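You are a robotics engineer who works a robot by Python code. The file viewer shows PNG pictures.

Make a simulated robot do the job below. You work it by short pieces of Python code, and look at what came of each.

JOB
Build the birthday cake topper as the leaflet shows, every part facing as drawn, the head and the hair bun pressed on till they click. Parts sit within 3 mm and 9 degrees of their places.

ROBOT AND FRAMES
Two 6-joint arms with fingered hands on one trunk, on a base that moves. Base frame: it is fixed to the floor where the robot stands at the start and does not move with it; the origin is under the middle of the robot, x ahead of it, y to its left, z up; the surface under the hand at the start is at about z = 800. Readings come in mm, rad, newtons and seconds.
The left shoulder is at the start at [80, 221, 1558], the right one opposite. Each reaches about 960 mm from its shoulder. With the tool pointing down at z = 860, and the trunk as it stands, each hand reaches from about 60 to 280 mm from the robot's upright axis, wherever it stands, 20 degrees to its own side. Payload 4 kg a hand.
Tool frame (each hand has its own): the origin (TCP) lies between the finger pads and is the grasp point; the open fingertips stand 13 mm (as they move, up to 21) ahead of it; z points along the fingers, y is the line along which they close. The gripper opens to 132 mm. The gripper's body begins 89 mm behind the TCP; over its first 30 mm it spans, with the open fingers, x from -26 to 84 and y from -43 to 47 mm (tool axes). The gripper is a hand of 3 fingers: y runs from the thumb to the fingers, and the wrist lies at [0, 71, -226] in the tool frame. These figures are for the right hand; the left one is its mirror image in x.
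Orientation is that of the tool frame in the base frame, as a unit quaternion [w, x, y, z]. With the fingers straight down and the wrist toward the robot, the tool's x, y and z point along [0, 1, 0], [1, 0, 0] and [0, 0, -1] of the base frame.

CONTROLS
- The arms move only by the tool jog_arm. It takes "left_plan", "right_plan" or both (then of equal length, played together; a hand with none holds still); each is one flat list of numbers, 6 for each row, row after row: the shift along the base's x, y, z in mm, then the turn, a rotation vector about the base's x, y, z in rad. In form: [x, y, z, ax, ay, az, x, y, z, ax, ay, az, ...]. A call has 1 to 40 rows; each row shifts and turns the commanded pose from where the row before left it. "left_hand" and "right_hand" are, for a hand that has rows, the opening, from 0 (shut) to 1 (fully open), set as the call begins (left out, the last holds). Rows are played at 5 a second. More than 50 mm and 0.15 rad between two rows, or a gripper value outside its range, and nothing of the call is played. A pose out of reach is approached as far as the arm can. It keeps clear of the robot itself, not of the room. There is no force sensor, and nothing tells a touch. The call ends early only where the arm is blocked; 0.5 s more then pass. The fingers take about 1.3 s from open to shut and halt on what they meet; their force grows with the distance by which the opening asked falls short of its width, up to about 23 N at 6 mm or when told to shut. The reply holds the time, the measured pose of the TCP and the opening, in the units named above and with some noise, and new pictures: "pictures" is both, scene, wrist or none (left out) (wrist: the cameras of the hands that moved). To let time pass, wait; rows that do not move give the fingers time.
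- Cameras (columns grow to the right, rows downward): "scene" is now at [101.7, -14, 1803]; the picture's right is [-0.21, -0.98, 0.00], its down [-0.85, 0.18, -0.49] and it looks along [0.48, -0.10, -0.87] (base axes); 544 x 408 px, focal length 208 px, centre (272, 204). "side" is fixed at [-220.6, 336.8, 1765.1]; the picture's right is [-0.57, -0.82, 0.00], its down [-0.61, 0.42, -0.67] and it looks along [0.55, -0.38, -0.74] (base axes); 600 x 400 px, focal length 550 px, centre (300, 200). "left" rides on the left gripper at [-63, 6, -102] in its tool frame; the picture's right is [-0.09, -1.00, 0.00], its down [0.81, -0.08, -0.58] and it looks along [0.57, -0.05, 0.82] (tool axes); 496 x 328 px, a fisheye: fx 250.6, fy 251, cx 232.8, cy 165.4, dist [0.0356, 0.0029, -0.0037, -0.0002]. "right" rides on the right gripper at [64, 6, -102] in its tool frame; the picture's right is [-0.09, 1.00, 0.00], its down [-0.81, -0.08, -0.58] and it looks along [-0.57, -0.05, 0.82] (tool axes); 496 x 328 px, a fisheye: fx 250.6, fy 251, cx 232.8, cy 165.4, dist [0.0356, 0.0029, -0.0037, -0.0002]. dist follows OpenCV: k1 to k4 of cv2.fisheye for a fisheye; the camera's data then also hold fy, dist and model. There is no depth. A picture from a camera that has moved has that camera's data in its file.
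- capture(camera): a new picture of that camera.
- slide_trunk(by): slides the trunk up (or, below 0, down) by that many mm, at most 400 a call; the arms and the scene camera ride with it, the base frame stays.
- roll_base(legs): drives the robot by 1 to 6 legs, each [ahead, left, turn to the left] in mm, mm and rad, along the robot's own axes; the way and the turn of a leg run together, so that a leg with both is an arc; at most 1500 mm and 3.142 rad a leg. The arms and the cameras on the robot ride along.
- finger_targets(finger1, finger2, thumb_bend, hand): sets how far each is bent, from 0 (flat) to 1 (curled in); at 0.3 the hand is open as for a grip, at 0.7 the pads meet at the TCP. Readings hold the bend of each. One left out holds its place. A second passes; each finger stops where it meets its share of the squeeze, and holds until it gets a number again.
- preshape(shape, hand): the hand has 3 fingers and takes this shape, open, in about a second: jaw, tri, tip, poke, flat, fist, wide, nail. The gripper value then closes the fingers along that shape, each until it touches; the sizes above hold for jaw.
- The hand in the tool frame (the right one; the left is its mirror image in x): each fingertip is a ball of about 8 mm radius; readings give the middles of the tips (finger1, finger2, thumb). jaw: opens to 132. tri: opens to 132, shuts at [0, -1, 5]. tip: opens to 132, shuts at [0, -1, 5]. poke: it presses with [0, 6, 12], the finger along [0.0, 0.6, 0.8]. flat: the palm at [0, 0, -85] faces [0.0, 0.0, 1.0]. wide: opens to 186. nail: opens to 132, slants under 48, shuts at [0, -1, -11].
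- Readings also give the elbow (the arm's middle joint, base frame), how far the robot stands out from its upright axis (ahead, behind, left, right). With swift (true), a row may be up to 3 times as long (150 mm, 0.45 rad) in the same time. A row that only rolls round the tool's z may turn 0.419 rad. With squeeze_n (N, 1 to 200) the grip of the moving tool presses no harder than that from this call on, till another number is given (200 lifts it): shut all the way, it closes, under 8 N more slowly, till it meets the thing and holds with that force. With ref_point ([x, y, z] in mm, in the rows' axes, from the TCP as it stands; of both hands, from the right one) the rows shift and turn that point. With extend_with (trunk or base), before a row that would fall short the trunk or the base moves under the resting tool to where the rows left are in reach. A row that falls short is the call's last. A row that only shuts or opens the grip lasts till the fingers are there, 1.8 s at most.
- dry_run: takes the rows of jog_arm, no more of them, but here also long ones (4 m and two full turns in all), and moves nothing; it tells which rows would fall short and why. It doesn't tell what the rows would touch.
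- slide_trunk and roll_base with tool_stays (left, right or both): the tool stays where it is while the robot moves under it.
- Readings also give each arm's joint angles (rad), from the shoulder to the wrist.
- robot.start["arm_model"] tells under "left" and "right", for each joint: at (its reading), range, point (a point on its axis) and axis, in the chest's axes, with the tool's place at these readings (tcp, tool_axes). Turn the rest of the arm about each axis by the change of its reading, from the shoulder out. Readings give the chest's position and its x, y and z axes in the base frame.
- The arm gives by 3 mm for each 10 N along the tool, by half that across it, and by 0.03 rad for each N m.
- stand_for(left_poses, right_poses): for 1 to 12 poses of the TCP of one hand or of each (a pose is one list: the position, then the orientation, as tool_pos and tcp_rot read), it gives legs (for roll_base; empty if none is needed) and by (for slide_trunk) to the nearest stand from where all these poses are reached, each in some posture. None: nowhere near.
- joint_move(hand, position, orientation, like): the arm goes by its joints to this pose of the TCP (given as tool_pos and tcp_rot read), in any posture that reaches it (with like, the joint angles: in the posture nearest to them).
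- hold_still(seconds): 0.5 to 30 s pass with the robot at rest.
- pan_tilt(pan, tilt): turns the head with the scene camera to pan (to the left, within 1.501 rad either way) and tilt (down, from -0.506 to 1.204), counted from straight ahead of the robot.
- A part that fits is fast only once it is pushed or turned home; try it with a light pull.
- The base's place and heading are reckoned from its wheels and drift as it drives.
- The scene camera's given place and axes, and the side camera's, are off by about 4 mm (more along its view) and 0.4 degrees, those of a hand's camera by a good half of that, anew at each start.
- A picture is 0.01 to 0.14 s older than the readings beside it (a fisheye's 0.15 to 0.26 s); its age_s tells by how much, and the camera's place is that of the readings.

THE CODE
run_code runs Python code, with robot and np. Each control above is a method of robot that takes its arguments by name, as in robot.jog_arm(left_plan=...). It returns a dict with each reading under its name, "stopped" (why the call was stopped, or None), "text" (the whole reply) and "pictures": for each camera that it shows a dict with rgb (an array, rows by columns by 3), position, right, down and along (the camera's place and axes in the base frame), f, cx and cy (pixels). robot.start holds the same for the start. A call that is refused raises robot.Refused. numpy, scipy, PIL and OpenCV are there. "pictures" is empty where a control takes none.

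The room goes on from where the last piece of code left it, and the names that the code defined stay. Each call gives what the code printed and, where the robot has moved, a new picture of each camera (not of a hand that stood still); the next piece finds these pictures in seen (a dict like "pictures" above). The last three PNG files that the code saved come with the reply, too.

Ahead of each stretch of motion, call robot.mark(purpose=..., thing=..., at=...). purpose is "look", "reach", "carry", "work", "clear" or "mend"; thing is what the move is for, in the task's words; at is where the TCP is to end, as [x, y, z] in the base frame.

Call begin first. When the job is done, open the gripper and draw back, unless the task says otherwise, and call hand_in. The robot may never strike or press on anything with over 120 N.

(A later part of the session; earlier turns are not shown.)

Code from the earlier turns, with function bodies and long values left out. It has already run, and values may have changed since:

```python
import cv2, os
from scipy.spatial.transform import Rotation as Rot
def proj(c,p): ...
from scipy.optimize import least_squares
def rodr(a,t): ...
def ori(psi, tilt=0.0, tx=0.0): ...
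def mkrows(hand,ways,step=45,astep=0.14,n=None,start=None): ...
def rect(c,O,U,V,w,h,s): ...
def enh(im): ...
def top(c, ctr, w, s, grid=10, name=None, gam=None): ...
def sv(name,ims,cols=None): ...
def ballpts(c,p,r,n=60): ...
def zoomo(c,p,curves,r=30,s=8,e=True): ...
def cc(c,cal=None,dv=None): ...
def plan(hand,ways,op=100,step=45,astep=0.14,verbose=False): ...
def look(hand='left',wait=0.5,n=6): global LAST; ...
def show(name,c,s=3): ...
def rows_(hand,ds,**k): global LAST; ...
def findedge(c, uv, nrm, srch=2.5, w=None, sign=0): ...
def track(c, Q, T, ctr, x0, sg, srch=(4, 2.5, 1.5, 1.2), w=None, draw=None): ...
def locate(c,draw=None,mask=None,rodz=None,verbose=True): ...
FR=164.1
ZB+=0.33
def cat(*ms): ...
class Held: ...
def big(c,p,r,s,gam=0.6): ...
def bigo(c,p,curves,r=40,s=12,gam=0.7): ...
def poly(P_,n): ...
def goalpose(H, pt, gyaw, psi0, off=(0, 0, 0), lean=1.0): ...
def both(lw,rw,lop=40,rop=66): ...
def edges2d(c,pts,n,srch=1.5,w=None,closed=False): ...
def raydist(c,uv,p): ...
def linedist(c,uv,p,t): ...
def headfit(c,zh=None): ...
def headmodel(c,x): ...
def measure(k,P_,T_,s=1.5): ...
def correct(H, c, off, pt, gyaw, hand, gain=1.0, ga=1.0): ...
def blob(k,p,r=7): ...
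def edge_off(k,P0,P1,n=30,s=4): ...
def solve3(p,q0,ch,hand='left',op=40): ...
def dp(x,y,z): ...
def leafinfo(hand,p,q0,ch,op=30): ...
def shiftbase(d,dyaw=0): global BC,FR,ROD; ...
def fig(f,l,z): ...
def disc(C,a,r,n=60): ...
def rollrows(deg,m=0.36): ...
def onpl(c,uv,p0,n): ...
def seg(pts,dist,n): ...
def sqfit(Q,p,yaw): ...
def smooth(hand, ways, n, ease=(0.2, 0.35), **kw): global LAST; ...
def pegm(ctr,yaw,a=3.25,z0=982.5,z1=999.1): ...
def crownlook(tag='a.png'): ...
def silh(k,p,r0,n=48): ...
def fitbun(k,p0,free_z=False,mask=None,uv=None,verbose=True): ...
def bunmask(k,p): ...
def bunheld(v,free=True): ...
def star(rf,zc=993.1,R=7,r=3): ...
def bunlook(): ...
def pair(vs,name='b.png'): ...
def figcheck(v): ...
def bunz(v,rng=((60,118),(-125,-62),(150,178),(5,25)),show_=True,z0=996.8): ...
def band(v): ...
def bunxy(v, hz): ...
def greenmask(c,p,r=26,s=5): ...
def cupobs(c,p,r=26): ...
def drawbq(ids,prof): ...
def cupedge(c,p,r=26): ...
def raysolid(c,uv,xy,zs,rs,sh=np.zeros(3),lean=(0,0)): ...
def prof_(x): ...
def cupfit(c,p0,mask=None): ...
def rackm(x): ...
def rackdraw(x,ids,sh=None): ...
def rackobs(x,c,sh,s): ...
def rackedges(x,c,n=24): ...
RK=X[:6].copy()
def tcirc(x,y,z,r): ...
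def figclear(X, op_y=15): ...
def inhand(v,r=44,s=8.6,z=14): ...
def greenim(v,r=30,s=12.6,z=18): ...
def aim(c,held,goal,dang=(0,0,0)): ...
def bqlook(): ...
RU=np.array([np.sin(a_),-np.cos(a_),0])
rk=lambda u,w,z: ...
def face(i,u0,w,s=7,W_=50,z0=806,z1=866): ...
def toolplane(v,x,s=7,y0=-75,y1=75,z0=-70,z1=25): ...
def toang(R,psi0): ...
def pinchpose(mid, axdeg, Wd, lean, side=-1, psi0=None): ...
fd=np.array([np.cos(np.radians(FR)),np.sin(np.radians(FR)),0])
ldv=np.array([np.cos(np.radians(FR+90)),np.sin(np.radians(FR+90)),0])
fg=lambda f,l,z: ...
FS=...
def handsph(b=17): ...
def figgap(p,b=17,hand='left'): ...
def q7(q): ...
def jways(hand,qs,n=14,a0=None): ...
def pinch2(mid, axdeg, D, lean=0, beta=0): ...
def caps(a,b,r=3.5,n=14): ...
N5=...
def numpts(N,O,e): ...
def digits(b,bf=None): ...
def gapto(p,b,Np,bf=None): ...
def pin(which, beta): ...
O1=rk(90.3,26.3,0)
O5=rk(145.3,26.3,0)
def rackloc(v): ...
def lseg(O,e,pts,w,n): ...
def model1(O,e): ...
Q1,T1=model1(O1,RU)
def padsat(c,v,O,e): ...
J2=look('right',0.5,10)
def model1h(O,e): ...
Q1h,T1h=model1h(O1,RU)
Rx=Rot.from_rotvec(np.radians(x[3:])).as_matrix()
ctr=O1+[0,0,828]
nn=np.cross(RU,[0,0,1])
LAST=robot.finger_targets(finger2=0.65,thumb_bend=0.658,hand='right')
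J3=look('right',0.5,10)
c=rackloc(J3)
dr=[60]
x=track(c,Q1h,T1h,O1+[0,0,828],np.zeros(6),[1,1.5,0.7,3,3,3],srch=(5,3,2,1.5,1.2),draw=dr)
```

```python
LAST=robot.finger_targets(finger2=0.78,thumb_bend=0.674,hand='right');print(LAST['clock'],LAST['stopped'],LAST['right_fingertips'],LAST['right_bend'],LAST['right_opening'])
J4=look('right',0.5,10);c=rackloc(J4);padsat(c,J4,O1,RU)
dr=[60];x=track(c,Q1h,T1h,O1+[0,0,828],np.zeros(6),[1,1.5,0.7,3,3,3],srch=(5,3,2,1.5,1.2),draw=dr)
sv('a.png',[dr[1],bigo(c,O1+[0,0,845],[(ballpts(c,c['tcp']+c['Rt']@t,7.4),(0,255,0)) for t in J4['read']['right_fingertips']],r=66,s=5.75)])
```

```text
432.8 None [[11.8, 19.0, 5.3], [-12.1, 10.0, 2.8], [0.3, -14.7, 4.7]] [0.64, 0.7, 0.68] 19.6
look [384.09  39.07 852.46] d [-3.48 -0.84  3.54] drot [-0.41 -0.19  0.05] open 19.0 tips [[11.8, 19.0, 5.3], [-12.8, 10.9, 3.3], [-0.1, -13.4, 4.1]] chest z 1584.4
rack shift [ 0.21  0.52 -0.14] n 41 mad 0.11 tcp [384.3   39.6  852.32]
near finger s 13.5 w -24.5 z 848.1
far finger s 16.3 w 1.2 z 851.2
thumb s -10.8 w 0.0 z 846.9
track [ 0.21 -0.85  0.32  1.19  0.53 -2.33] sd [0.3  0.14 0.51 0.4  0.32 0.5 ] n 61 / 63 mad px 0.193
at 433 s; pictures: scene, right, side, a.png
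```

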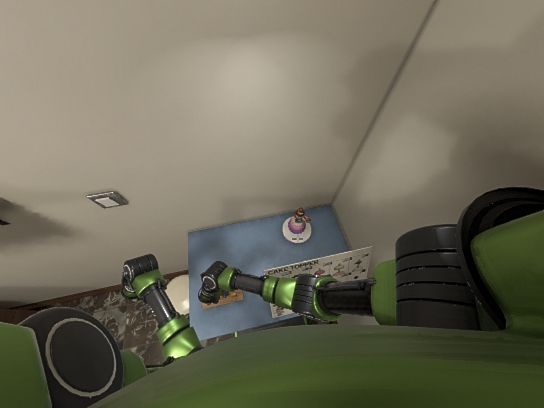

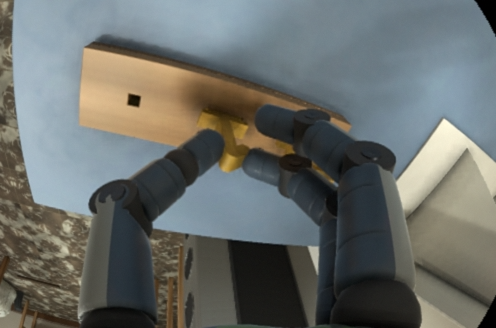

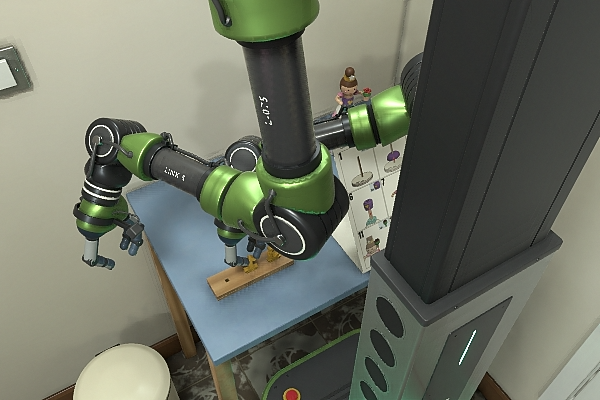

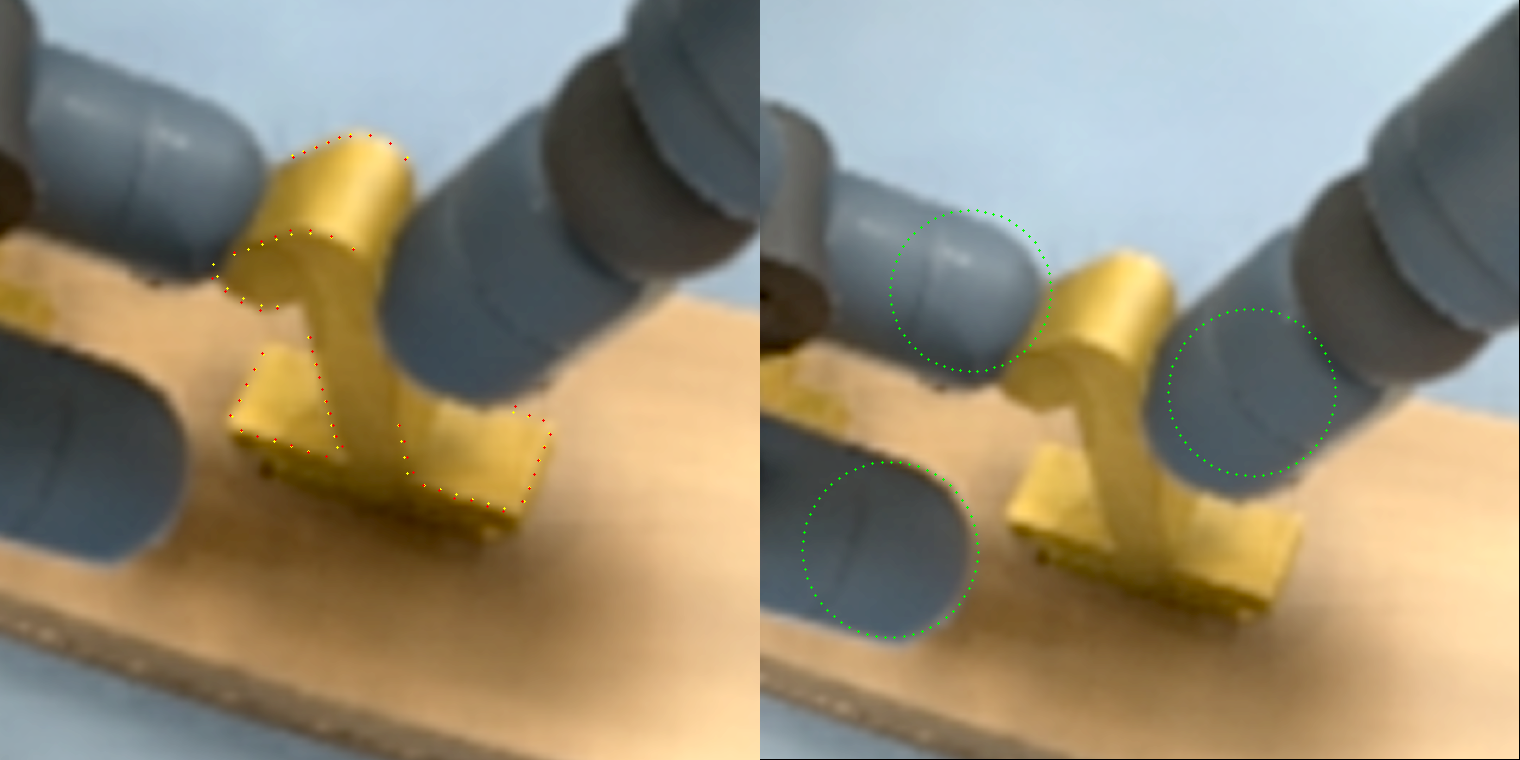

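```python
HN=Held(J4,Q1h,T1h,O1+[0,0,828],RK[2],r=62);HN.x=HN.x0.copy();HN.x0=np.array([0.15,0,0.4,0,0.2,0]);HN.see(J4,None,sg=[1,1,0.5,2,2,3])
robot.mark(purpose='carry',thing='numeral 1',at=[546,-354,855])
rows_('right',[(0,0,d) for d in (0.8,1,1.2,1.5,2,2.5,3,3,3,2.5,1.5)])
J5=look('right',0.6,10);c=rackloc(J5);HN.see(J5,None,sg=[1,1,0.7,3,3,3]);HN.world(c,O1+[0,0,828],RK[2])
sv('a.png',[HN.im,big(c,O1+[0,0,832],42,9)[::-1,::-1]])
```

```text
track [ 0.49 -0.7   0.79  0.94  0.75 -2.38] sd [0.35 0.18 0.59 0.36 0.33 0.49] n 55 / 63 mad px 0.158
track [ 0.44 -0.75  0.71  1.09  0.71 -2.35] sd [0.23 0.12 0.38 0.34 0.28 0.47] n 61 / 63 mad px 0.203
in hand [-3.07 -4.81 23.97]
t 436.0 stop None pos [384.4, 39.6, 875.1] dpos [-3.17 -0.31  4.18] drot [-0.44 -0.17  0.04] open 18.9 chest [138.5, -125.2, 1584.3] q [-1.09  0.14  1.21  0.58 -1.09  2.04]
look [384.52  40.39 874.98] d [-3.05  0.48  4.06] drot [-0.39 -0.22  0.06] open 18.9 tips [[11.8, 19.0, 5.3], [-12.8, 10.9, 3.3], [-0.1, -13.4, 4.1]] chest z 1584.3
rack shift [ 0.14  0.35 -0.96] n 44 mad 0.13 tcp [384.66  40.74 874.02]
track [-0.63 -1.39 -1.08  2.19  0.53  0.39] sd [0.4  0.2  0.69 0.43 0.42 0.59] n 54 / 63 mad px 0.209
in hand [-4.14 -4.79 25.86]
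WORLD [378.07  40.43 848.22] minus goal [-0.41 -0.23 20.22] yaw err 0.41 axis lean deg [ 0.3  -2.21]
at 437 s; pictures: scene, right, side, a.png
```

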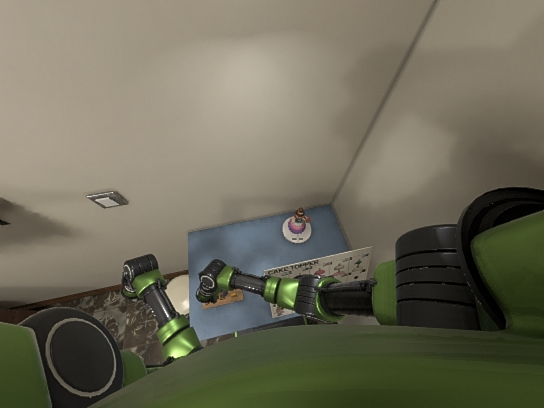

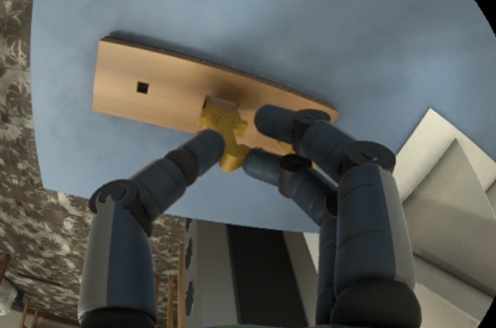

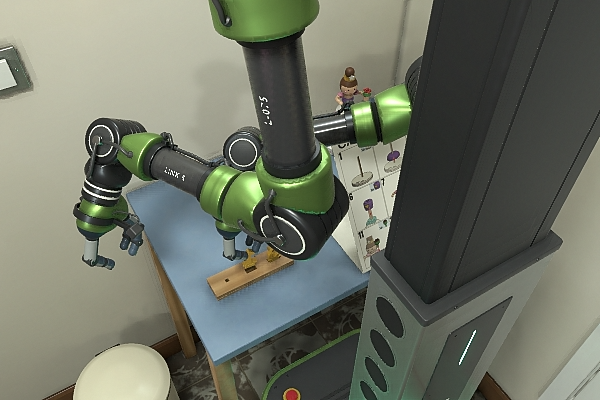

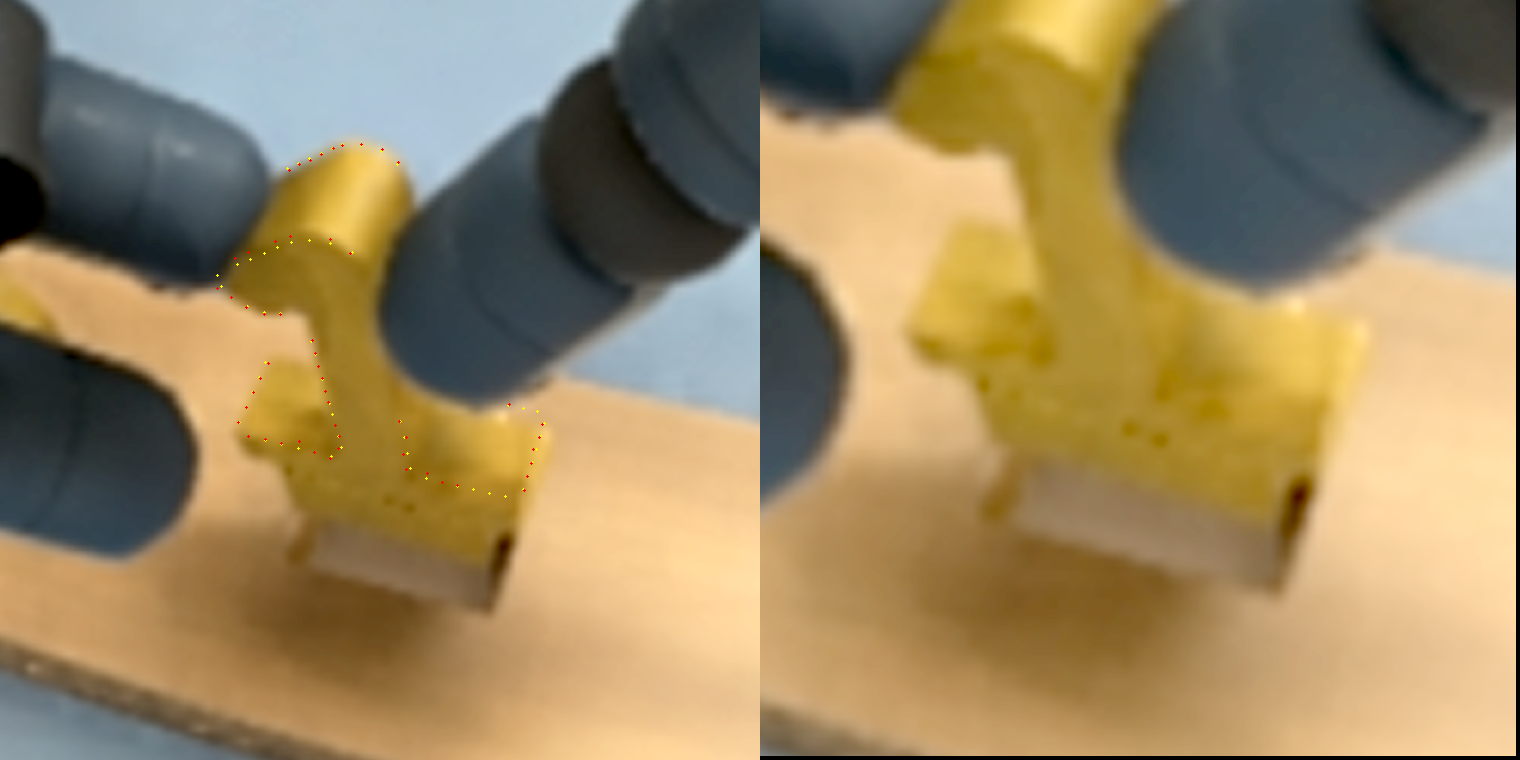

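```python
def numface(H,v,w=-5,s=12,zr=(792,862)):
    # picture laid onto the numeral's face; H's frame: x = front, origin at z=828 of the rack heights
    c=cc(v);R=c['Rt']@H.R;p=c['tcp']+c['Rt']@H.p;e=-R[:,1]
    im=enh(rect(c,p-22*e-w*R[:,0]+(zr[1]-828)*R[:,2],e,-R[:,2],44,zr[1]-zr[0],s)).copy()
    for z in range(795,zr[1],5):
        for u in range(-20,21,5): cv2.circle(im,(int((u+22)*s),int((zr[1]-z)*s)),1,(255,0,0),-1)
        cv2.putText(im,'%d'%z,(2,int((zr[1]-z)*s)+4),0,0.4,(255,0,0),1)
    for u in range(-20,21,10): cv2.putText(im,'%d'%u,(int((u+22)*s)-8,12),0,0.4,(255,0,0),1)
    return im
c=cc(J5);top_=enh(top(c,rk(90.3,26.3,RK[5]),44,12,10))
sv('a.png',[numface(HN,J5),top_]);print(rk(90.3,26.3,RK[5]))
```

```text
[378.49  40.66 813.62]
at 437 s; pictures: a.png
```

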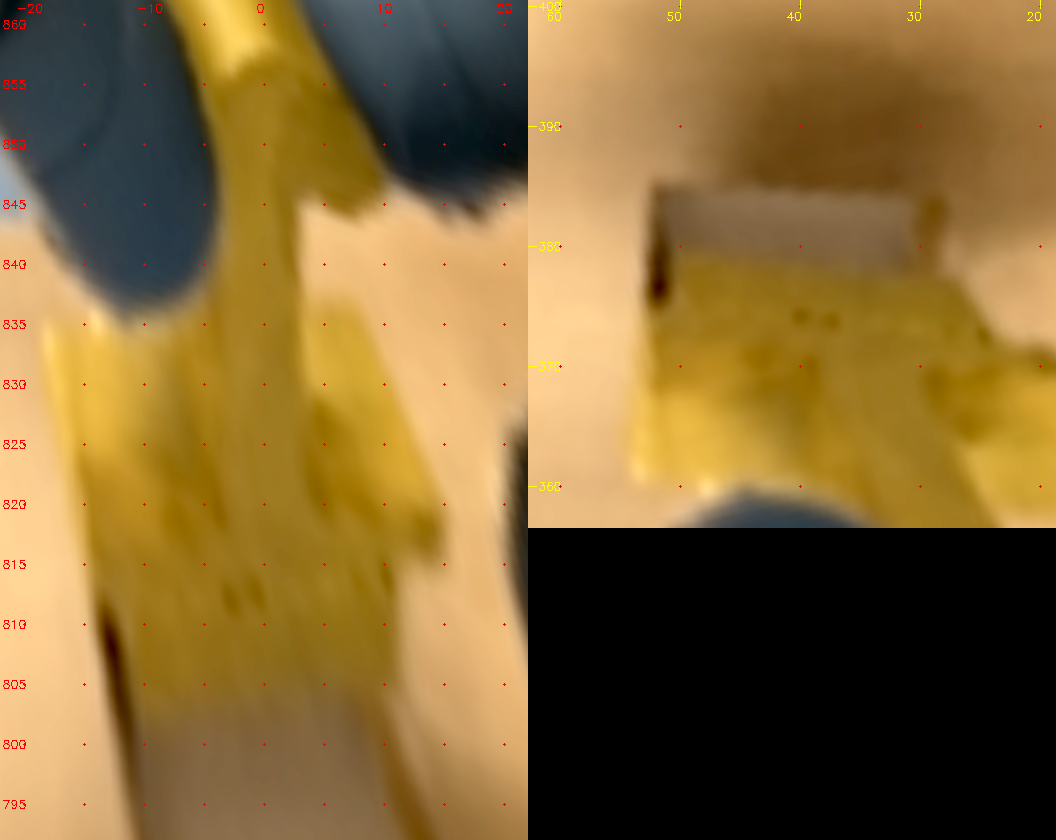

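```python
OFF1=(0,0,815.5-828)   # bar bottom middle
SEAT1=fg(72,-17,ZB)
g1=goalpose(HN,SEAT1,FR,99,OFF1);print(g1,SEAT1,figgap(g1,15,'right'))
hov=g1+[0,0,26,0,0,0]
for ways in ([(400,36,880,-66,4.7,-5.5),(450,0,880,-45,4.7,-6),(515,-60,876,-5,4.7,-7),(535,-110,874,35,4.7,-7),(540,-190,876,72,4.7,-6),(545,-275,882,95,4.7,-5.5),hov],):
    plan('right',ways,op=25,verbose=True)
    rows,X=mkrows('right',ways)
    print([figgap(x,15,'right')[0] for x in X[-8:]])
N5p=numpts(N5,O5,RU)
print([gapto(x,15,N5p) for x in X[:8]])
sv('a.png',[enh(J5['rgb'][::-1,::-1]),seen['scene']['rgb'] if 'scene' in seen else np.zeros((10,10,3),np.uint8)])
```

```text
[ 544.83 -356.54  857.43   98.35    5.18   -8.16] [ 551.41 -356.66  819.13] (5.1, 23, 4)
[388.  40. 871. -69.   5.  -6.] [-1.07  0.15  1.18  0.6  -1.08  2.02] 0.2 [265. 188.  68.]
[412.  30. 880. -62.   5.  -6.] [-1.01  0.18  1.17  0.62 -1.2   1.86] 0.0 [235. 190.  65.]
[430.  17. 880. -55.   5.  -6.] [-0.96  0.2   1.14  0.62 -1.3   1.71] 0.0 [214. 191.  62.]
[445.   4. 880. -48.   5.  -6.] [-0.92  0.22  1.12  0.61 -1.38  1.58] 0.0 [196. 192.  61.]
[459.  -7. 880. -40.   5.  -6.] [-0.88  0.24  1.09  0.59 -1.46  1.44] 0.0 [180. 194.  61.]
[473. -19. 879. -33.   5.  -6.] [-0.85  0.26  1.05  0.56 -1.54  1.31] 0.0 [164. 195.  64.]
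[486. -29. 878. -26.   5.  -7.] [-0.83  0.29  1.02  0.52 -1.6   1.18] 0.0 [151. 196.  67.]
[498. -40. 878. -19.   5.  -7.] [-0.8   0.31  0.99  0.47 -1.66  1.05] 0.0 [140. 197.  67.]
[508. -50. 877. -12.   5.  -7.] [-0.78  0.32  0.97  0.41 -1.7   0.92] 0.0 [131. 198.  68.]
[515. -60. 876.  -5.   5.  -7.] [-0.77  0.32  0.96  0.35 -1.75  0.79] 0.0 [125. 198.  68.]
[520. -69. 875.   2.   5.  -7.] [-0.76  0.32  0.95  0.29 -1.79  0.67] 0.0 [122. 198.  68.]
[525. -78. 875.  10.   5.  -7.] [-0.75  0.32  0.96  0.22 -1.82  0.54] 0.0 [121. 197.  68.]
[529. -86. 875.  17.   5.  -7.] [-0.75  0.31  0.96  0.15 -1.84  0.41] 0.0 [120. 197.  67.]
[532. -94. 874.  24.   5.  -7.] [-0.74  0.3   0.98  0.08 -1.86  0.28] 0.0 [121. 196.  65.]
[ 534. -104.  874.   31.    5.   -7.] [-0.73  0.28  1.01  0.   -1.88  0.15] 0.0 [123. 194.  64.]
[ 536. -115.  874.   38.    5.   -7.] [-0.72  0.26  1.04 -0.07 -1.88  0.02] 0.0 [126. 192.  62.]
[ 537. -128.  874.   45.    5.   -7.] [-0.71  0.23  1.09 -0.15 -1.88 -0.12] 0.0 [129. 190.  60.]
[ 538. -142.  875.   52.    5.   -7.] [-0.7   0.19  1.13 -0.23 -1.87 -0.27] 0.0 [132. 187.  58.]
[ 538. -158.  875.   60.    5.   -6.] [-0.68  0.16  1.18 -0.31 -1.85 -0.41] 0.0 [136. 184.  55.]
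[ 539. -176.  876.   67.    5.   -6.] [-0.65  0.12  1.23 -0.38 -1.81 -0.56] 0.0 [140. 181.  52.]
[ 540. -195.  876.   74.    5.   -6.] [-0.62  0.08  1.29 -0.45 -1.76 -0.71] 0.0 [143. 178.  49.]
[ 542. -218.  878.   82.    5.   -6.] [-0.57  0.03  1.35 -0.52 -1.69 -0.89] 0.0 [147. 175.  47.]
[ 544. -245.  880.   90.    5.   -6.] [-0.51 -0.02  1.41 -0.57 -1.6  -1.07] 0.0 [147. 172.  45.]
[ 545. -276.  882.   95.    5.   -6.] [-0.43 -0.06  1.46 -0.6  -1.52 -1.2 ] 0.0 [143. 170.  45.]
[ 545. -313.  883.   97.    5.   -6.] [-0.31 -0.1   1.51 -0.6  -1.43 -1.33] 0.0 [140. 170.  45.]
[ 545. -357.  883.   98.    5.   -8.] [-0.16 -0.13  1.54 -0.57 -1.33 -1.48] 0.0 [137. 171.  46.]
25 rows; clear [120. 170.  45.] err 0.2 q [-0.16 -0.13  1.54 -0.57 -1.33 -1.48] | every row is in reach
[152.1, 133.2, 113.3, 88.2, 61.9, 40.5, 34.8, 14.0]
[17.8, 29.4, 45.3, 51.9, 59.3, 67.0, 73.7, 80.7]
at 437 s; pictures: scene, side, a.png
```

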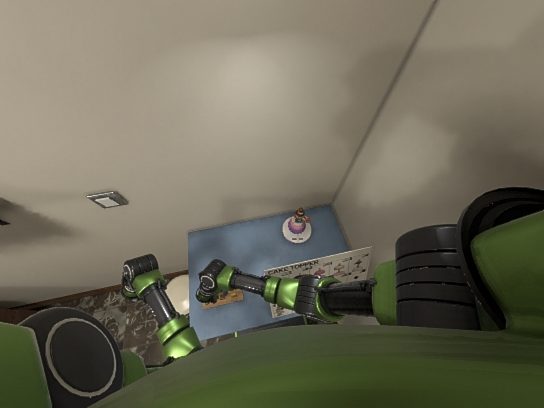

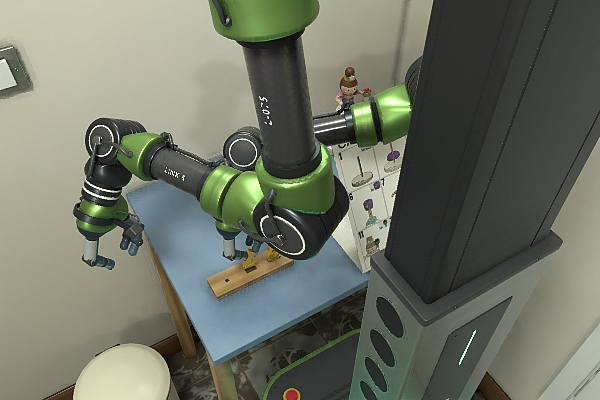

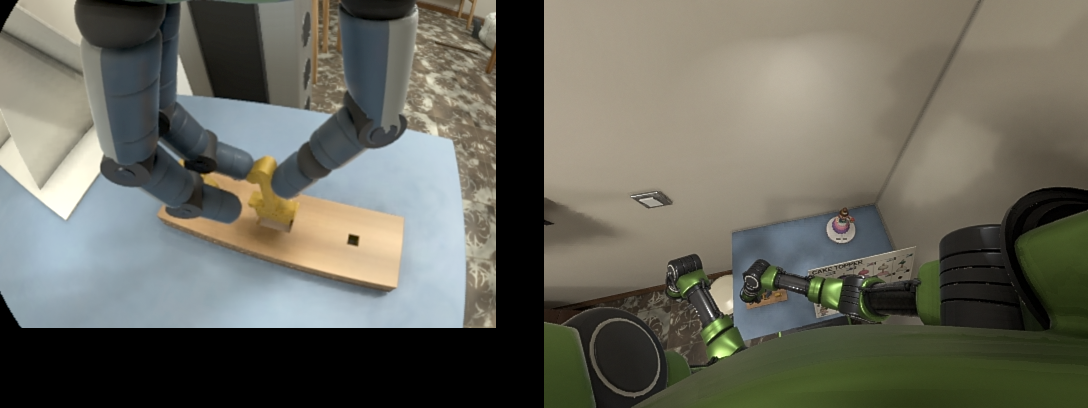

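```python
print(FS[:12]);print(len(FS))
for tx in (-8.2,-5.5):
  for tl in (5.2,7,9):
    a=[98.35,tl,tx];p=np.r_[SEAT1-ori(*a)@(HN.p+HN.R@np.array(OFF1)),a]
    print(p,[figgap(p+[0,0,dz,0,0,0],15,'right') for dz in (0,13,26,50)])
R=ori(*g1[3:]);print(g1[:3]+R@[-18,-33,-97], g1[:3]+R@[0,0,-117], g1[:3]+R@[0,-30,-90])
v=look('right',0,8);J6=v
HN.see(v,None,sg=[1,1,0.7,3,3,3]);HN.world(cc(v),O1+[0,0,828],RK[2]);sv('a.png',[HN.im,numface(HN,v)])
```

```text
[[ 616.   -392.73  961.5    22.5 ]
 [ 616.   -392.73  985.     15.  ]
 [ 602.54 -388.89  992.      8.  ]
 [ 616.   -392.73  997.     12.5 ]
 [ 579.79 -421.3   952.     12.5 ]
 [ 579.79 -421.3   935.      9.  ]
 [ 600.17 -349.75  935.      8.  ]
 [ 616.25 -355.37  935.      8.  ]
 [ 596.52 -424.61  935.      8.  ]
 [ 616.   -392.73  915.     22.  ]
 [ 616.   -392.73  875.     30.  ]
 [ 616.   -392.73  850.     39.  ]]
13
[ 544.82 -356.56  857.43   98.35    5.2    -8.2 ] [(5.0, 23, 4), (7.1, 23, 4), (14.0, 23, 4), (10.0, 17, 4)]
[ 543.63 -356.74  857.21   98.35    7.     -8.2 ] [(7.5, 23, 4), (9.4, 23, 4), (15.9, 23, 4), (12.0, 17, 4)]
[ 542.32 -356.93  856.91   98.35    9.     -8.2 ] [(10.7, 23, 4), (12.4, 23, 4), (18.4, 23, 4), (14.2, 17, 4)]
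[ 544.56 -354.76  857.34   98.35    5.2    -5.5 ] [(10.3, 23, 4), (12.8, 23, 4), (16.7, 18, 4), (11.6, 17, 4)]
[ 543.38 -354.93  857.11   98.35    7.     -5.5 ] [(12.5, 23, 4), (14.9, 23, 4), (19.1, 18, 4), (13.5, 17, 4)]
[ 542.07 -355.13  856.82   98.35    9.     -5.5 ] [(15.3, 23, 4), (17.5, 23, 4), (21.3, 17, 5), (15.7, 17, 4)]
[ 561.16 -401.08  950.01] [ 536.91 -374.49  972.77] [ 543.43 -399.67  941.91]
look [384.52  40.39 874.98] d [-3.05  0.48  4.06] drot [-0.39 -0.22  0.06] open 18.9 tips [[11.8, 19.0, 5.3], [-12.8, 10.9, 3.3], [-0.1, -13.4, 4.1]] chest z 1584.3
track [-0.72 -1.43 -1.25  2.23  0.39  0.49] sd [0.29 0.14 0.49 0.4  0.39 0.6 ] n 53 / 63 mad px 0.217
in hand [-4.22 -4.8  26.05]
WORLD [377.85  40.03 849.01] minus goal [-0.64 -0.63 21.01] yaw err 0.5 axis lean deg [ 0.16 -2.24]
at 437 s; pictures: a.png
```

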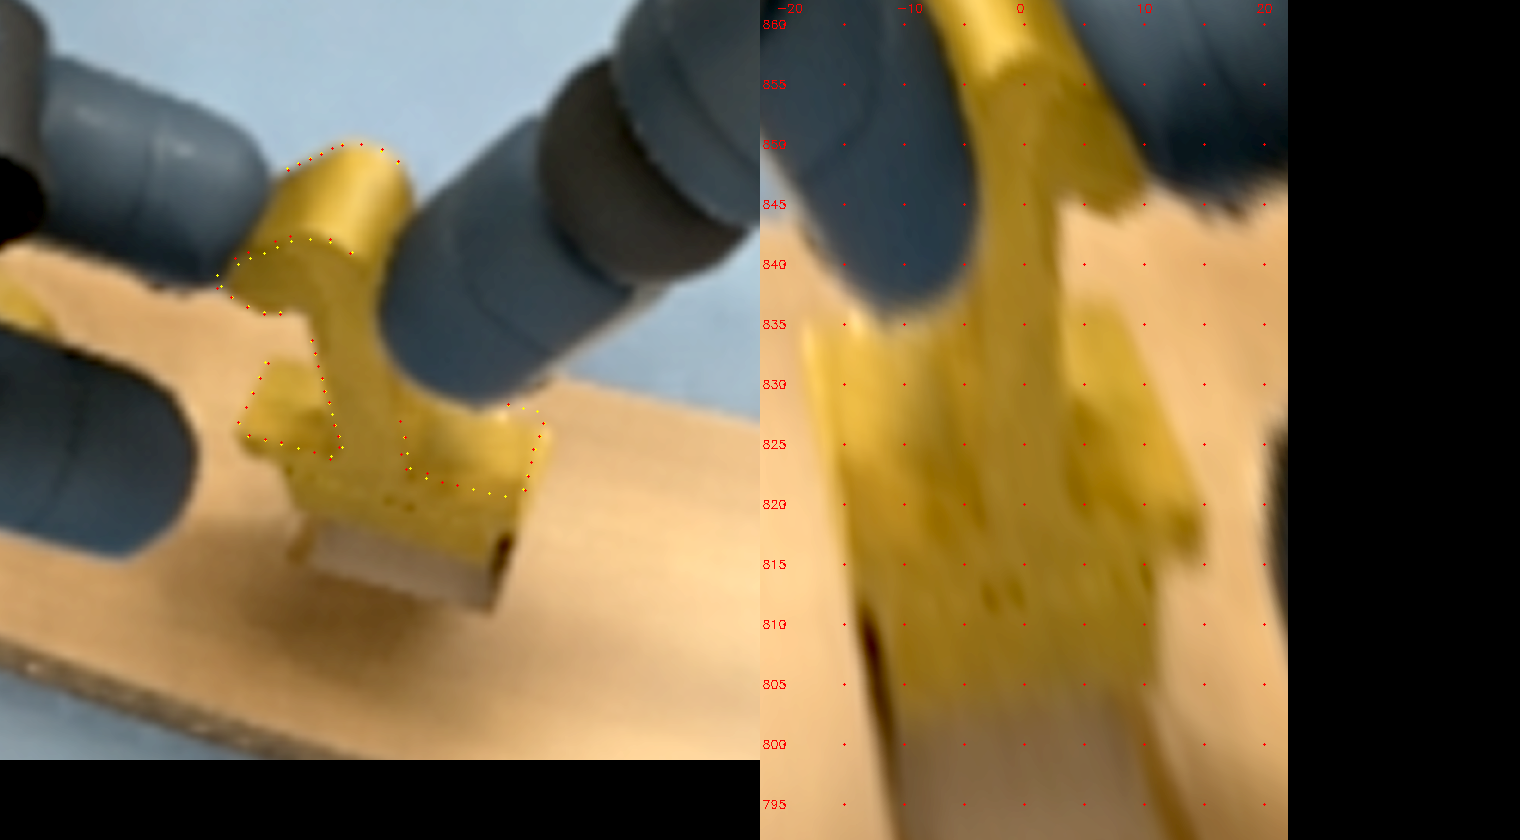

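```python
a=[98.3,5.6,-6.5];g1=np.r_[SEAT1-ori(*a)@(HN.p+HN.R@np.array(OFF1)),a];print(g1,figgap(g1,15,'right'))
hov=g1+[0,0,22,0,0,0]
ways=[(400,36,880,-66,4.7,-5.5),(450,0,880,-45,4.7,-6),(515,-60,876,-5,4.7,-7),(535,-110,874,35,4.7,-7),(540,-190,877,72,5,-6.5),(544,-280,883,95,5.5,-6.5),hov]
if plan('right',ways,op=25):
    robot.mark(purpose='carry',thing='numeral 1',at=[float(x) for x in g1[:3]])
    smooth('right',ways,36,ease=(0.15,0.3))
    v=look('right',0.5,8);J7=v;dr=[];c=locate(v,dr);HN.see(v,None,sg=[1,1,0.7,3,3,3]);HN.world(c,SEAT1+[0,0,12.5],FR)
    sv('a.png',[dr[0],HN.im]);show('b.png',v,2)
```

```text
[ 544.33 -355.49  857.51   98.3     5.6    -6.5 ] (8.8, 23, 4)
25 rows; clear [120. 169.  43.] err 0.2 q [-0.18 -0.13  1.52 -0.6  -1.33 -1.44] | every row is in reach
max row 24.9 0.103
t 444.2 stop None pos [540.7, -356.6, 883.2] dpos [-3.63 -1.11  3.69] drot [ 0.24 -0.02 -0.21] open 18.2 chest [138.0, -124.9, 1584.0] q [-0.18 -0.15  1.56 -0.6  -1.34 -1.45]
look [ 540.97 -357.21  883.  ] d [-3.35 -1.72  3.49] drot [ 0.22  0.05 -0.25] open 18.2 tips [[11.8, 19.0, 5.3], [-12.8, 10.9, 3.3], [-0.1, -13.4, 4.1]] chest z 1584.0
locate [ 2.06 -0.12 -0.92  0.03  0.02 -0.04] sd [0.18 0.27 0.25] n 92 mad 0.127 tcp [ 543.   -357.32  882.06]
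track [ 1.41 -0.37  0.84  3.34 -0.   -3.01] sd [0.55 0.3  0.97 0.38 0.54 0.63] n 61 / 63 mad px 0.252
in hand [-2.04 -4.79 23.76]
WORLD [ 547.6  -358.66  858.22] minus goal [-3.81 -2.   26.59] yaw err -3.9 axis lean deg [0.29 2.3 ]
at 445 s; pictures: scene, right, side, a.png, b.png
```

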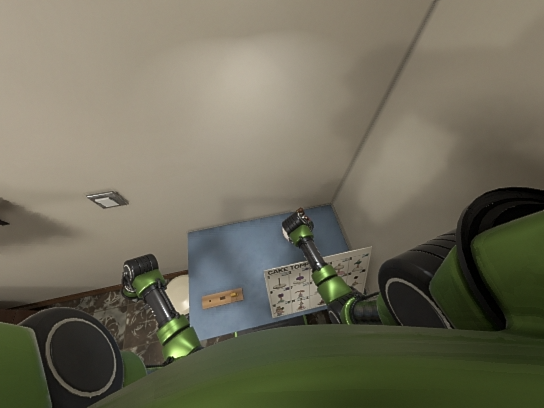

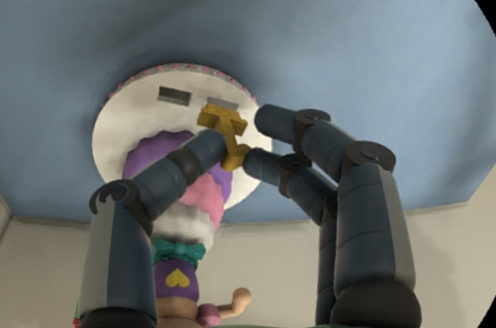

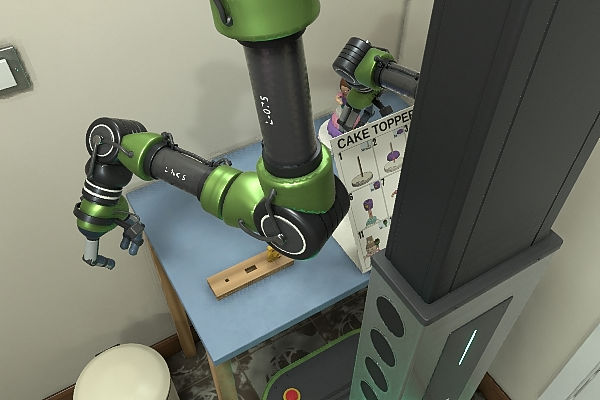

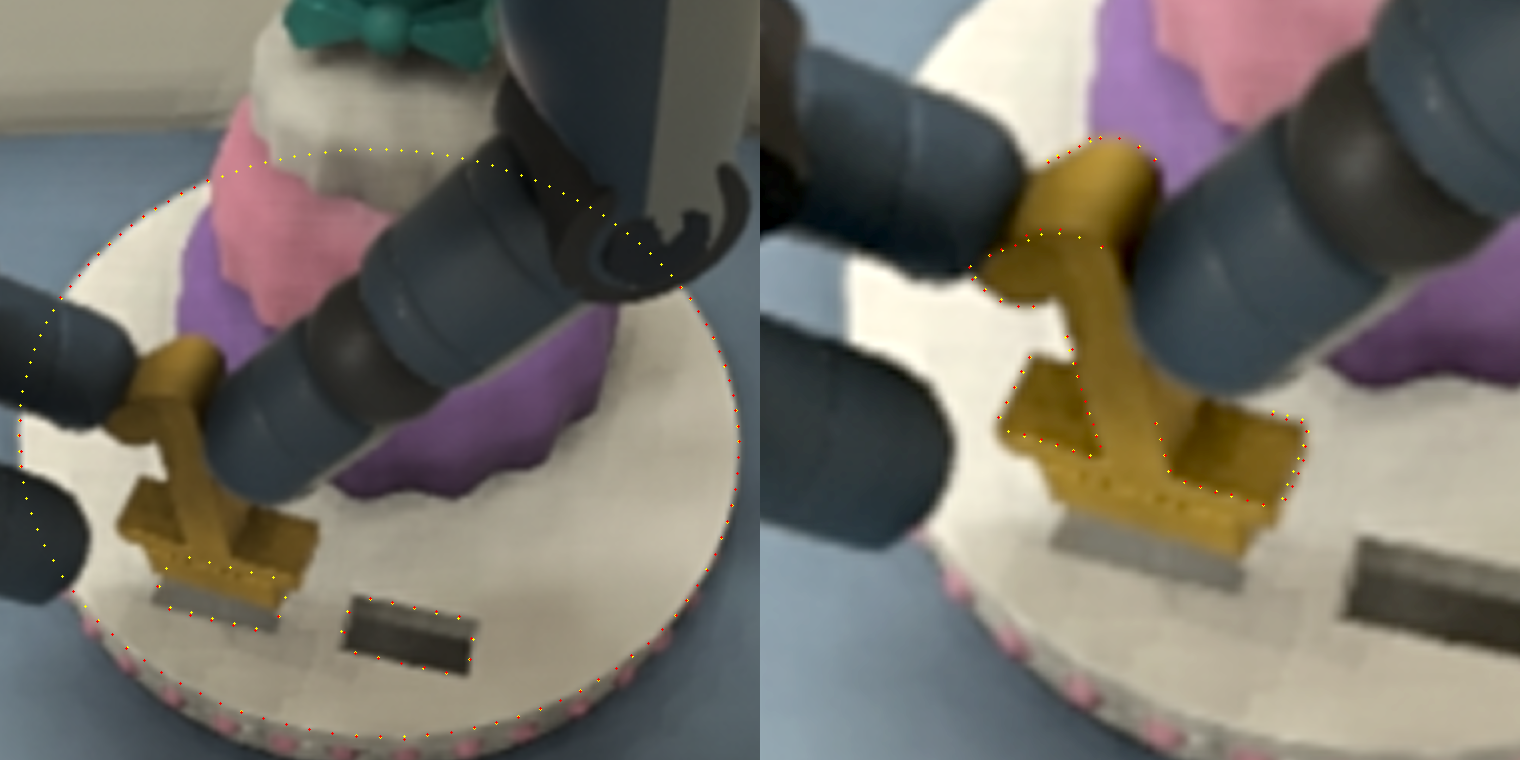

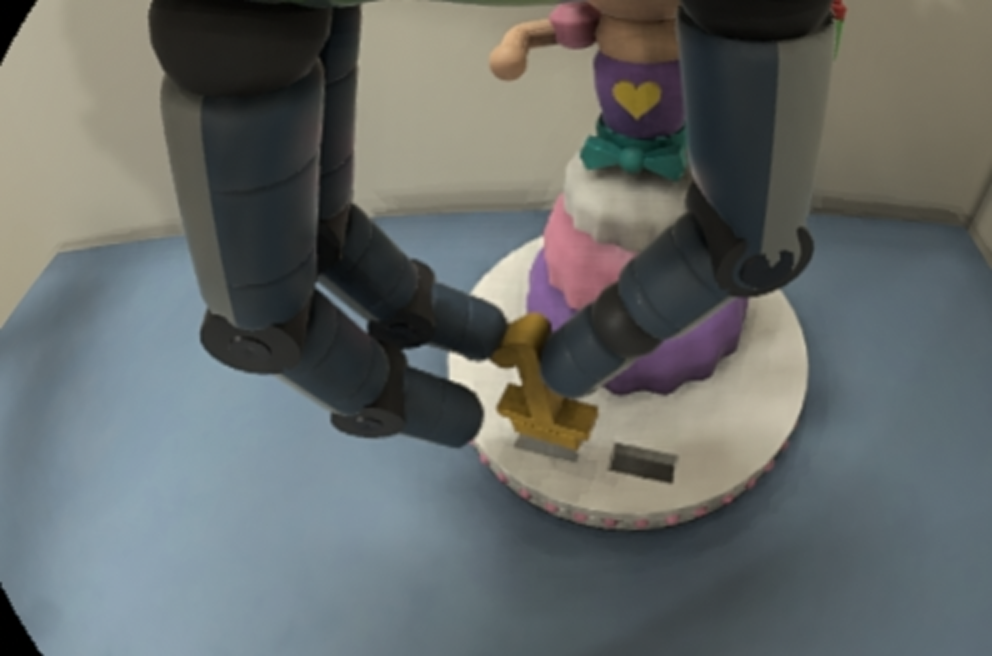

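```python
def crop(v,u0=190,v0=90,w=80,h=90,s=8):
    im=cv2.resize(v['rgb'][v0:v0+h,u0:u0+w],None,fx=s,fy=s,interpolation=cv2.INTER_CUBIC)[::-1,::-1].copy()
    im=enh(im).copy()
    for a in range(0,w*s,10*s):
        for b in range(0,h*s,10*s): cv2.circle(im,(a,b),1,(255,0,0),-1)
    return im
sv('a.png',[crop(J4,s=7),crop(J6,s=7),crop(J7,s=7)])
for v in (J4,J5,J6,J7): print(v['read']['right_fingertips'],v['read']['right_bend'],v['read']['right_opening'])
```

```text
[[11.8, 19.0, 5.3], [-12.8, 10.9, 3.3], [-0.1, -13.4, 4.1]] [0.64, 0.69, 0.68] 19.0
[[11.8, 19.0, 5.3], [-12.8, 10.9, 3.3], [-0.1, -13.4, 4.1]] [0.64, 0.69, 0.68] 18.9
[[11.8, 19.0, 5.3], [-12.8, 10.9, 3.3], [-0.1, -13.4, 4.1]] [0.64, 0.69, 0.68] 18.9
[[11.8, 19.0, 5.3], [-12.8, 10.9, 3.3], [-0.1, -13.4, 4.1]] [0.64, 0.69, 0.68] 18.2
at 445 s; pictures: a.png
```

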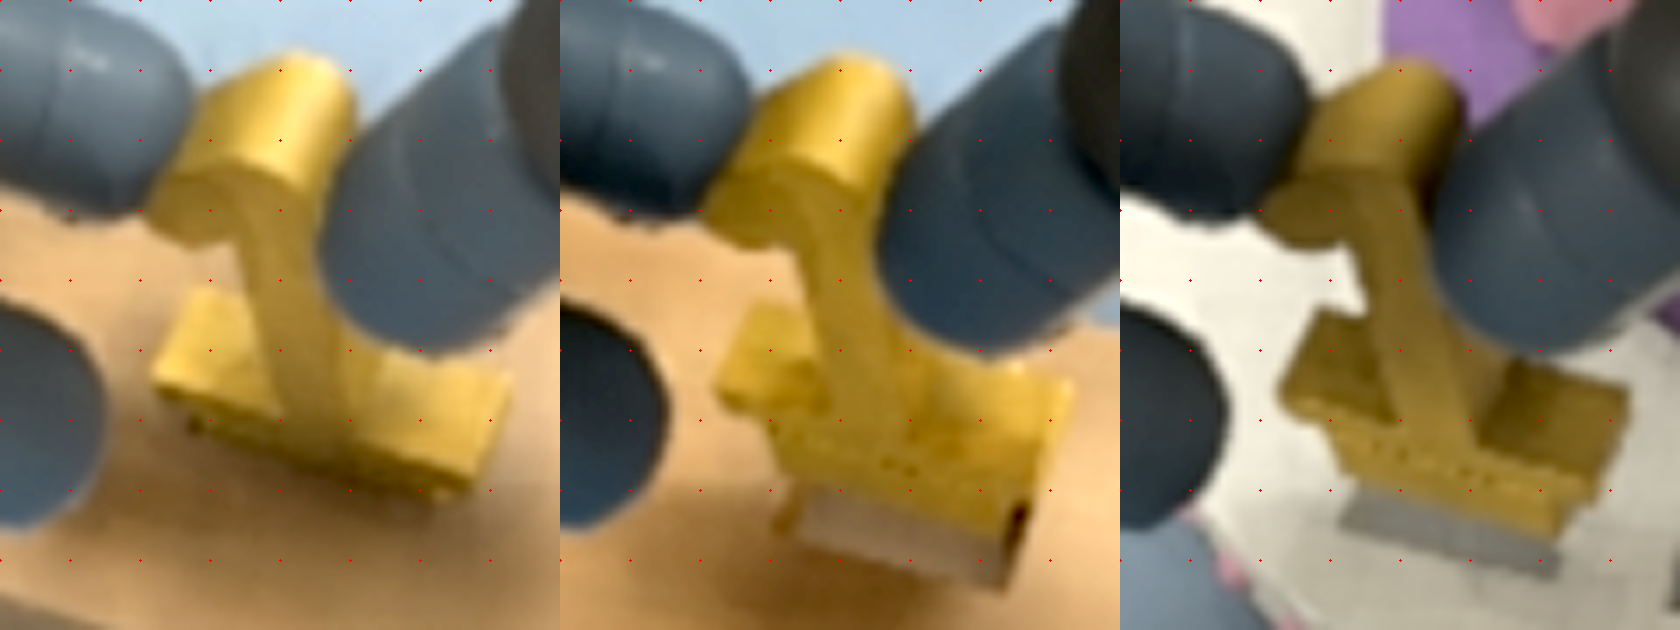

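```python
# numeral frame: x = front, y = -s, z up, origin at rack height 828
def nseg(pts,w,n):
    P=np.array(pts,float);w=np.broadcast_to(w,len(P));return poly(np.c_[-w,-P[:,0],P[:,1]-828],n)
print(np.cross(RU,[0,0,1]),RK[2])
def base_edges(tw,tz,th=5):
    return [nseg([(5,819.5),(13.5,819.5)],-5,7),nseg([(-13.5,819.5),(-6,819.5)],-5,7),nseg([(15,819.5),(15,819.5)],[-3.8,3.8],6),nseg([(-15,819.5),(-15,819.5)],[-3.8,3.8],6),
      nseg([(tw-1.5,tz),(-tw+1.5,tz)],-th,14),nseg([(tw,813),(tw,tz+2)],-th,5),nseg([(-tw,813),(-tw,tz+2)],-th,5),nseg([(14,815.5),(12.5,815.5)],-5,2)]
def m1(tw,tz):
    return cat(*base_edges(tw,tz),nseg([(14,819.5),(10.5,819.5)],5,4),nseg([(-14,819.5),(-11,819.5)],5,4),nseg([(3,841),(3,822)],-5,10),nseg([(-4,827),(-4,821)],-5,3),
      nseg([(7,852),(2.2,855.8)],5,5),nseg([(1.2,856.6),(-0.5,857),(-2.2,856.6),(-3.5,855.3)],5,4),nseg([(10.4,848.5),(10.4,846.5),(9.5,845),(7.2,844),(5.3,844.6)],-5,6),nseg([(8,850.9),(2.2,855.8),(-0.5,857),(-3,856)],-5,8))
def nfit(v,mf,p0,R0,piv,sgp=0.4,sgr=3,dims=(11,803.5),sgd=(0.4,1.0),draw=True,srch=(2.5,1.6,1.2),x0=None):
    # pose in the tool frame; the pinch point piv (numeral frame) stays where it was at the pick-up
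    c=cc(v);pv=p0+R0@piv;x=np.zeros(8) if x0 is None else np.array(x0,float);sg=np.r_[np.broadcast_to(sgp,3),np.broadcast_to(sgr,3),sgd]
    def pose(x):
        R=R0@Rot.from_rotvec(np.radians(x[3:6])).as_matrix();return pv+R0@x[:3]-R@piv,R
    def W(x,d=0):
        Q,T=mf(dims[0]+x[6],dims[1]+x[7]);p,R=pose(x);return c['tcp']+(p+(Q+d*T)@R.T)@c['Rt'].T
    for s in srch:
        uv=proj(c,W(x));tg=proj(c,W(x,0.3))-uv;tg/=np.linalg.norm(tg,axis=1)[:,None];n=np.stack([-tg[:,1],tg[:,0]],1)
        o,g=findedge(c,uv,n,s,None);k=g>2;tgt=uv+o[:,None]*n
        r=least_squares(lambda x:np.r_[(((proj(c,W(x))-tgt)*n).sum(1))[k]/0.35,x/sg],x,loss='cauchy',f_scale=1.5);x=r.x
    p,R=pose(x);print('nfit',x,'sd',np.sqrt(np.diag(np.linalg.inv(r.jac.T@r.jac))),'n',k.sum(),'/',len(k),'mad',round(np.median(np.abs(r.fun[:-8]))*.35,3),'p',p)
    im=zoomo(c,c['tcp']+c['Rt']@p,[(proj(c,W(x)),(255,255,0)),(tgt[k],(255,0,0))],r=48,s=9)[::-1,::-1]
    return p,R,x,im
R0_=HN.c0['Rt'];P1=R0_.T@(HN.ctr-HN.c0['tcp']);R1=R0_.T@rodr([0,0,1],np.radians(HN.yaw));print(P1,HN.ctr,HN.x0)
PV1=np.array([0,-3,19.5])
def report(c,p,R,seat,tz=803.5):
    Rw=c['Rt']@R;o=c['tcp']+c['Rt']@p
    for nm,q in(('tab tip',[0,0,tz-828]),('bar bottom',[0,0,-12.5])):
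        e=o+Rw@q-seat;print(nm,'f %.2f l %.2f z %.2f'%(e@fd,e@ldv,e[2]))
    print('yaw err %.2f lean f %.2f l %.2f'%((np.degrees(np.arctan2(Rw[1,0],Rw[0,0]))-FR+180)%360-180,np.degrees(Rw[:,2]@fd),np.degrees(Rw[:,2]@ldv)))
c=cc(J7)
p,R,x,im=nfit(J7,m1,P1,R1,PV1);report(c,p,R,SEAT1,803.5+x[7])
p2,R2,x2,im2=nfit(J7,m1,P1,R1,PV1,sgp=2);report(c,p2,R2,SEAT1,803.5+x2[7])
sv('a.png',[im,im2])
```

```text
[-1.    0.07  0.  ] -3.8243059152812915
[-3.04 -5.64 24.2 ] [378.49  40.66 828.  ] [0.15 0.   0.4  0.   0.2  0.  ]
nfit [ 0.95 -1.56  0.11  3.42 -0.42 -2.53  0.19  2.84] sd [0.24 0.17 0.35 0.26 0.21 0.32 0.13 0.27] n 93 / 96 mad 0.217 p [-2.11 -4.7  23.88]
tab tip f 3.12 l 3.73 z 17.33
bar bottom f 3.10 l 3.36 z 26.49
yaw err -3.42 lean f -0.08 l -2.34
nfit [ 1.28 -1.38  0.61  3.34 -0.26 -2.48  0.16  2.85] sd [0.39 0.25 0.59 0.27 0.26 0.32 0.13 0.27] n 93 / 96 mad 0.228 p [-1.83 -4.68 23.37]
tab tip f 3.33 l 3.86 z 17.82
bar bottom f 3.35 l 3.50 z 26.97
yaw err -3.37 lean f 0.09 l -2.27
at 445 s; pictures: a.png
```

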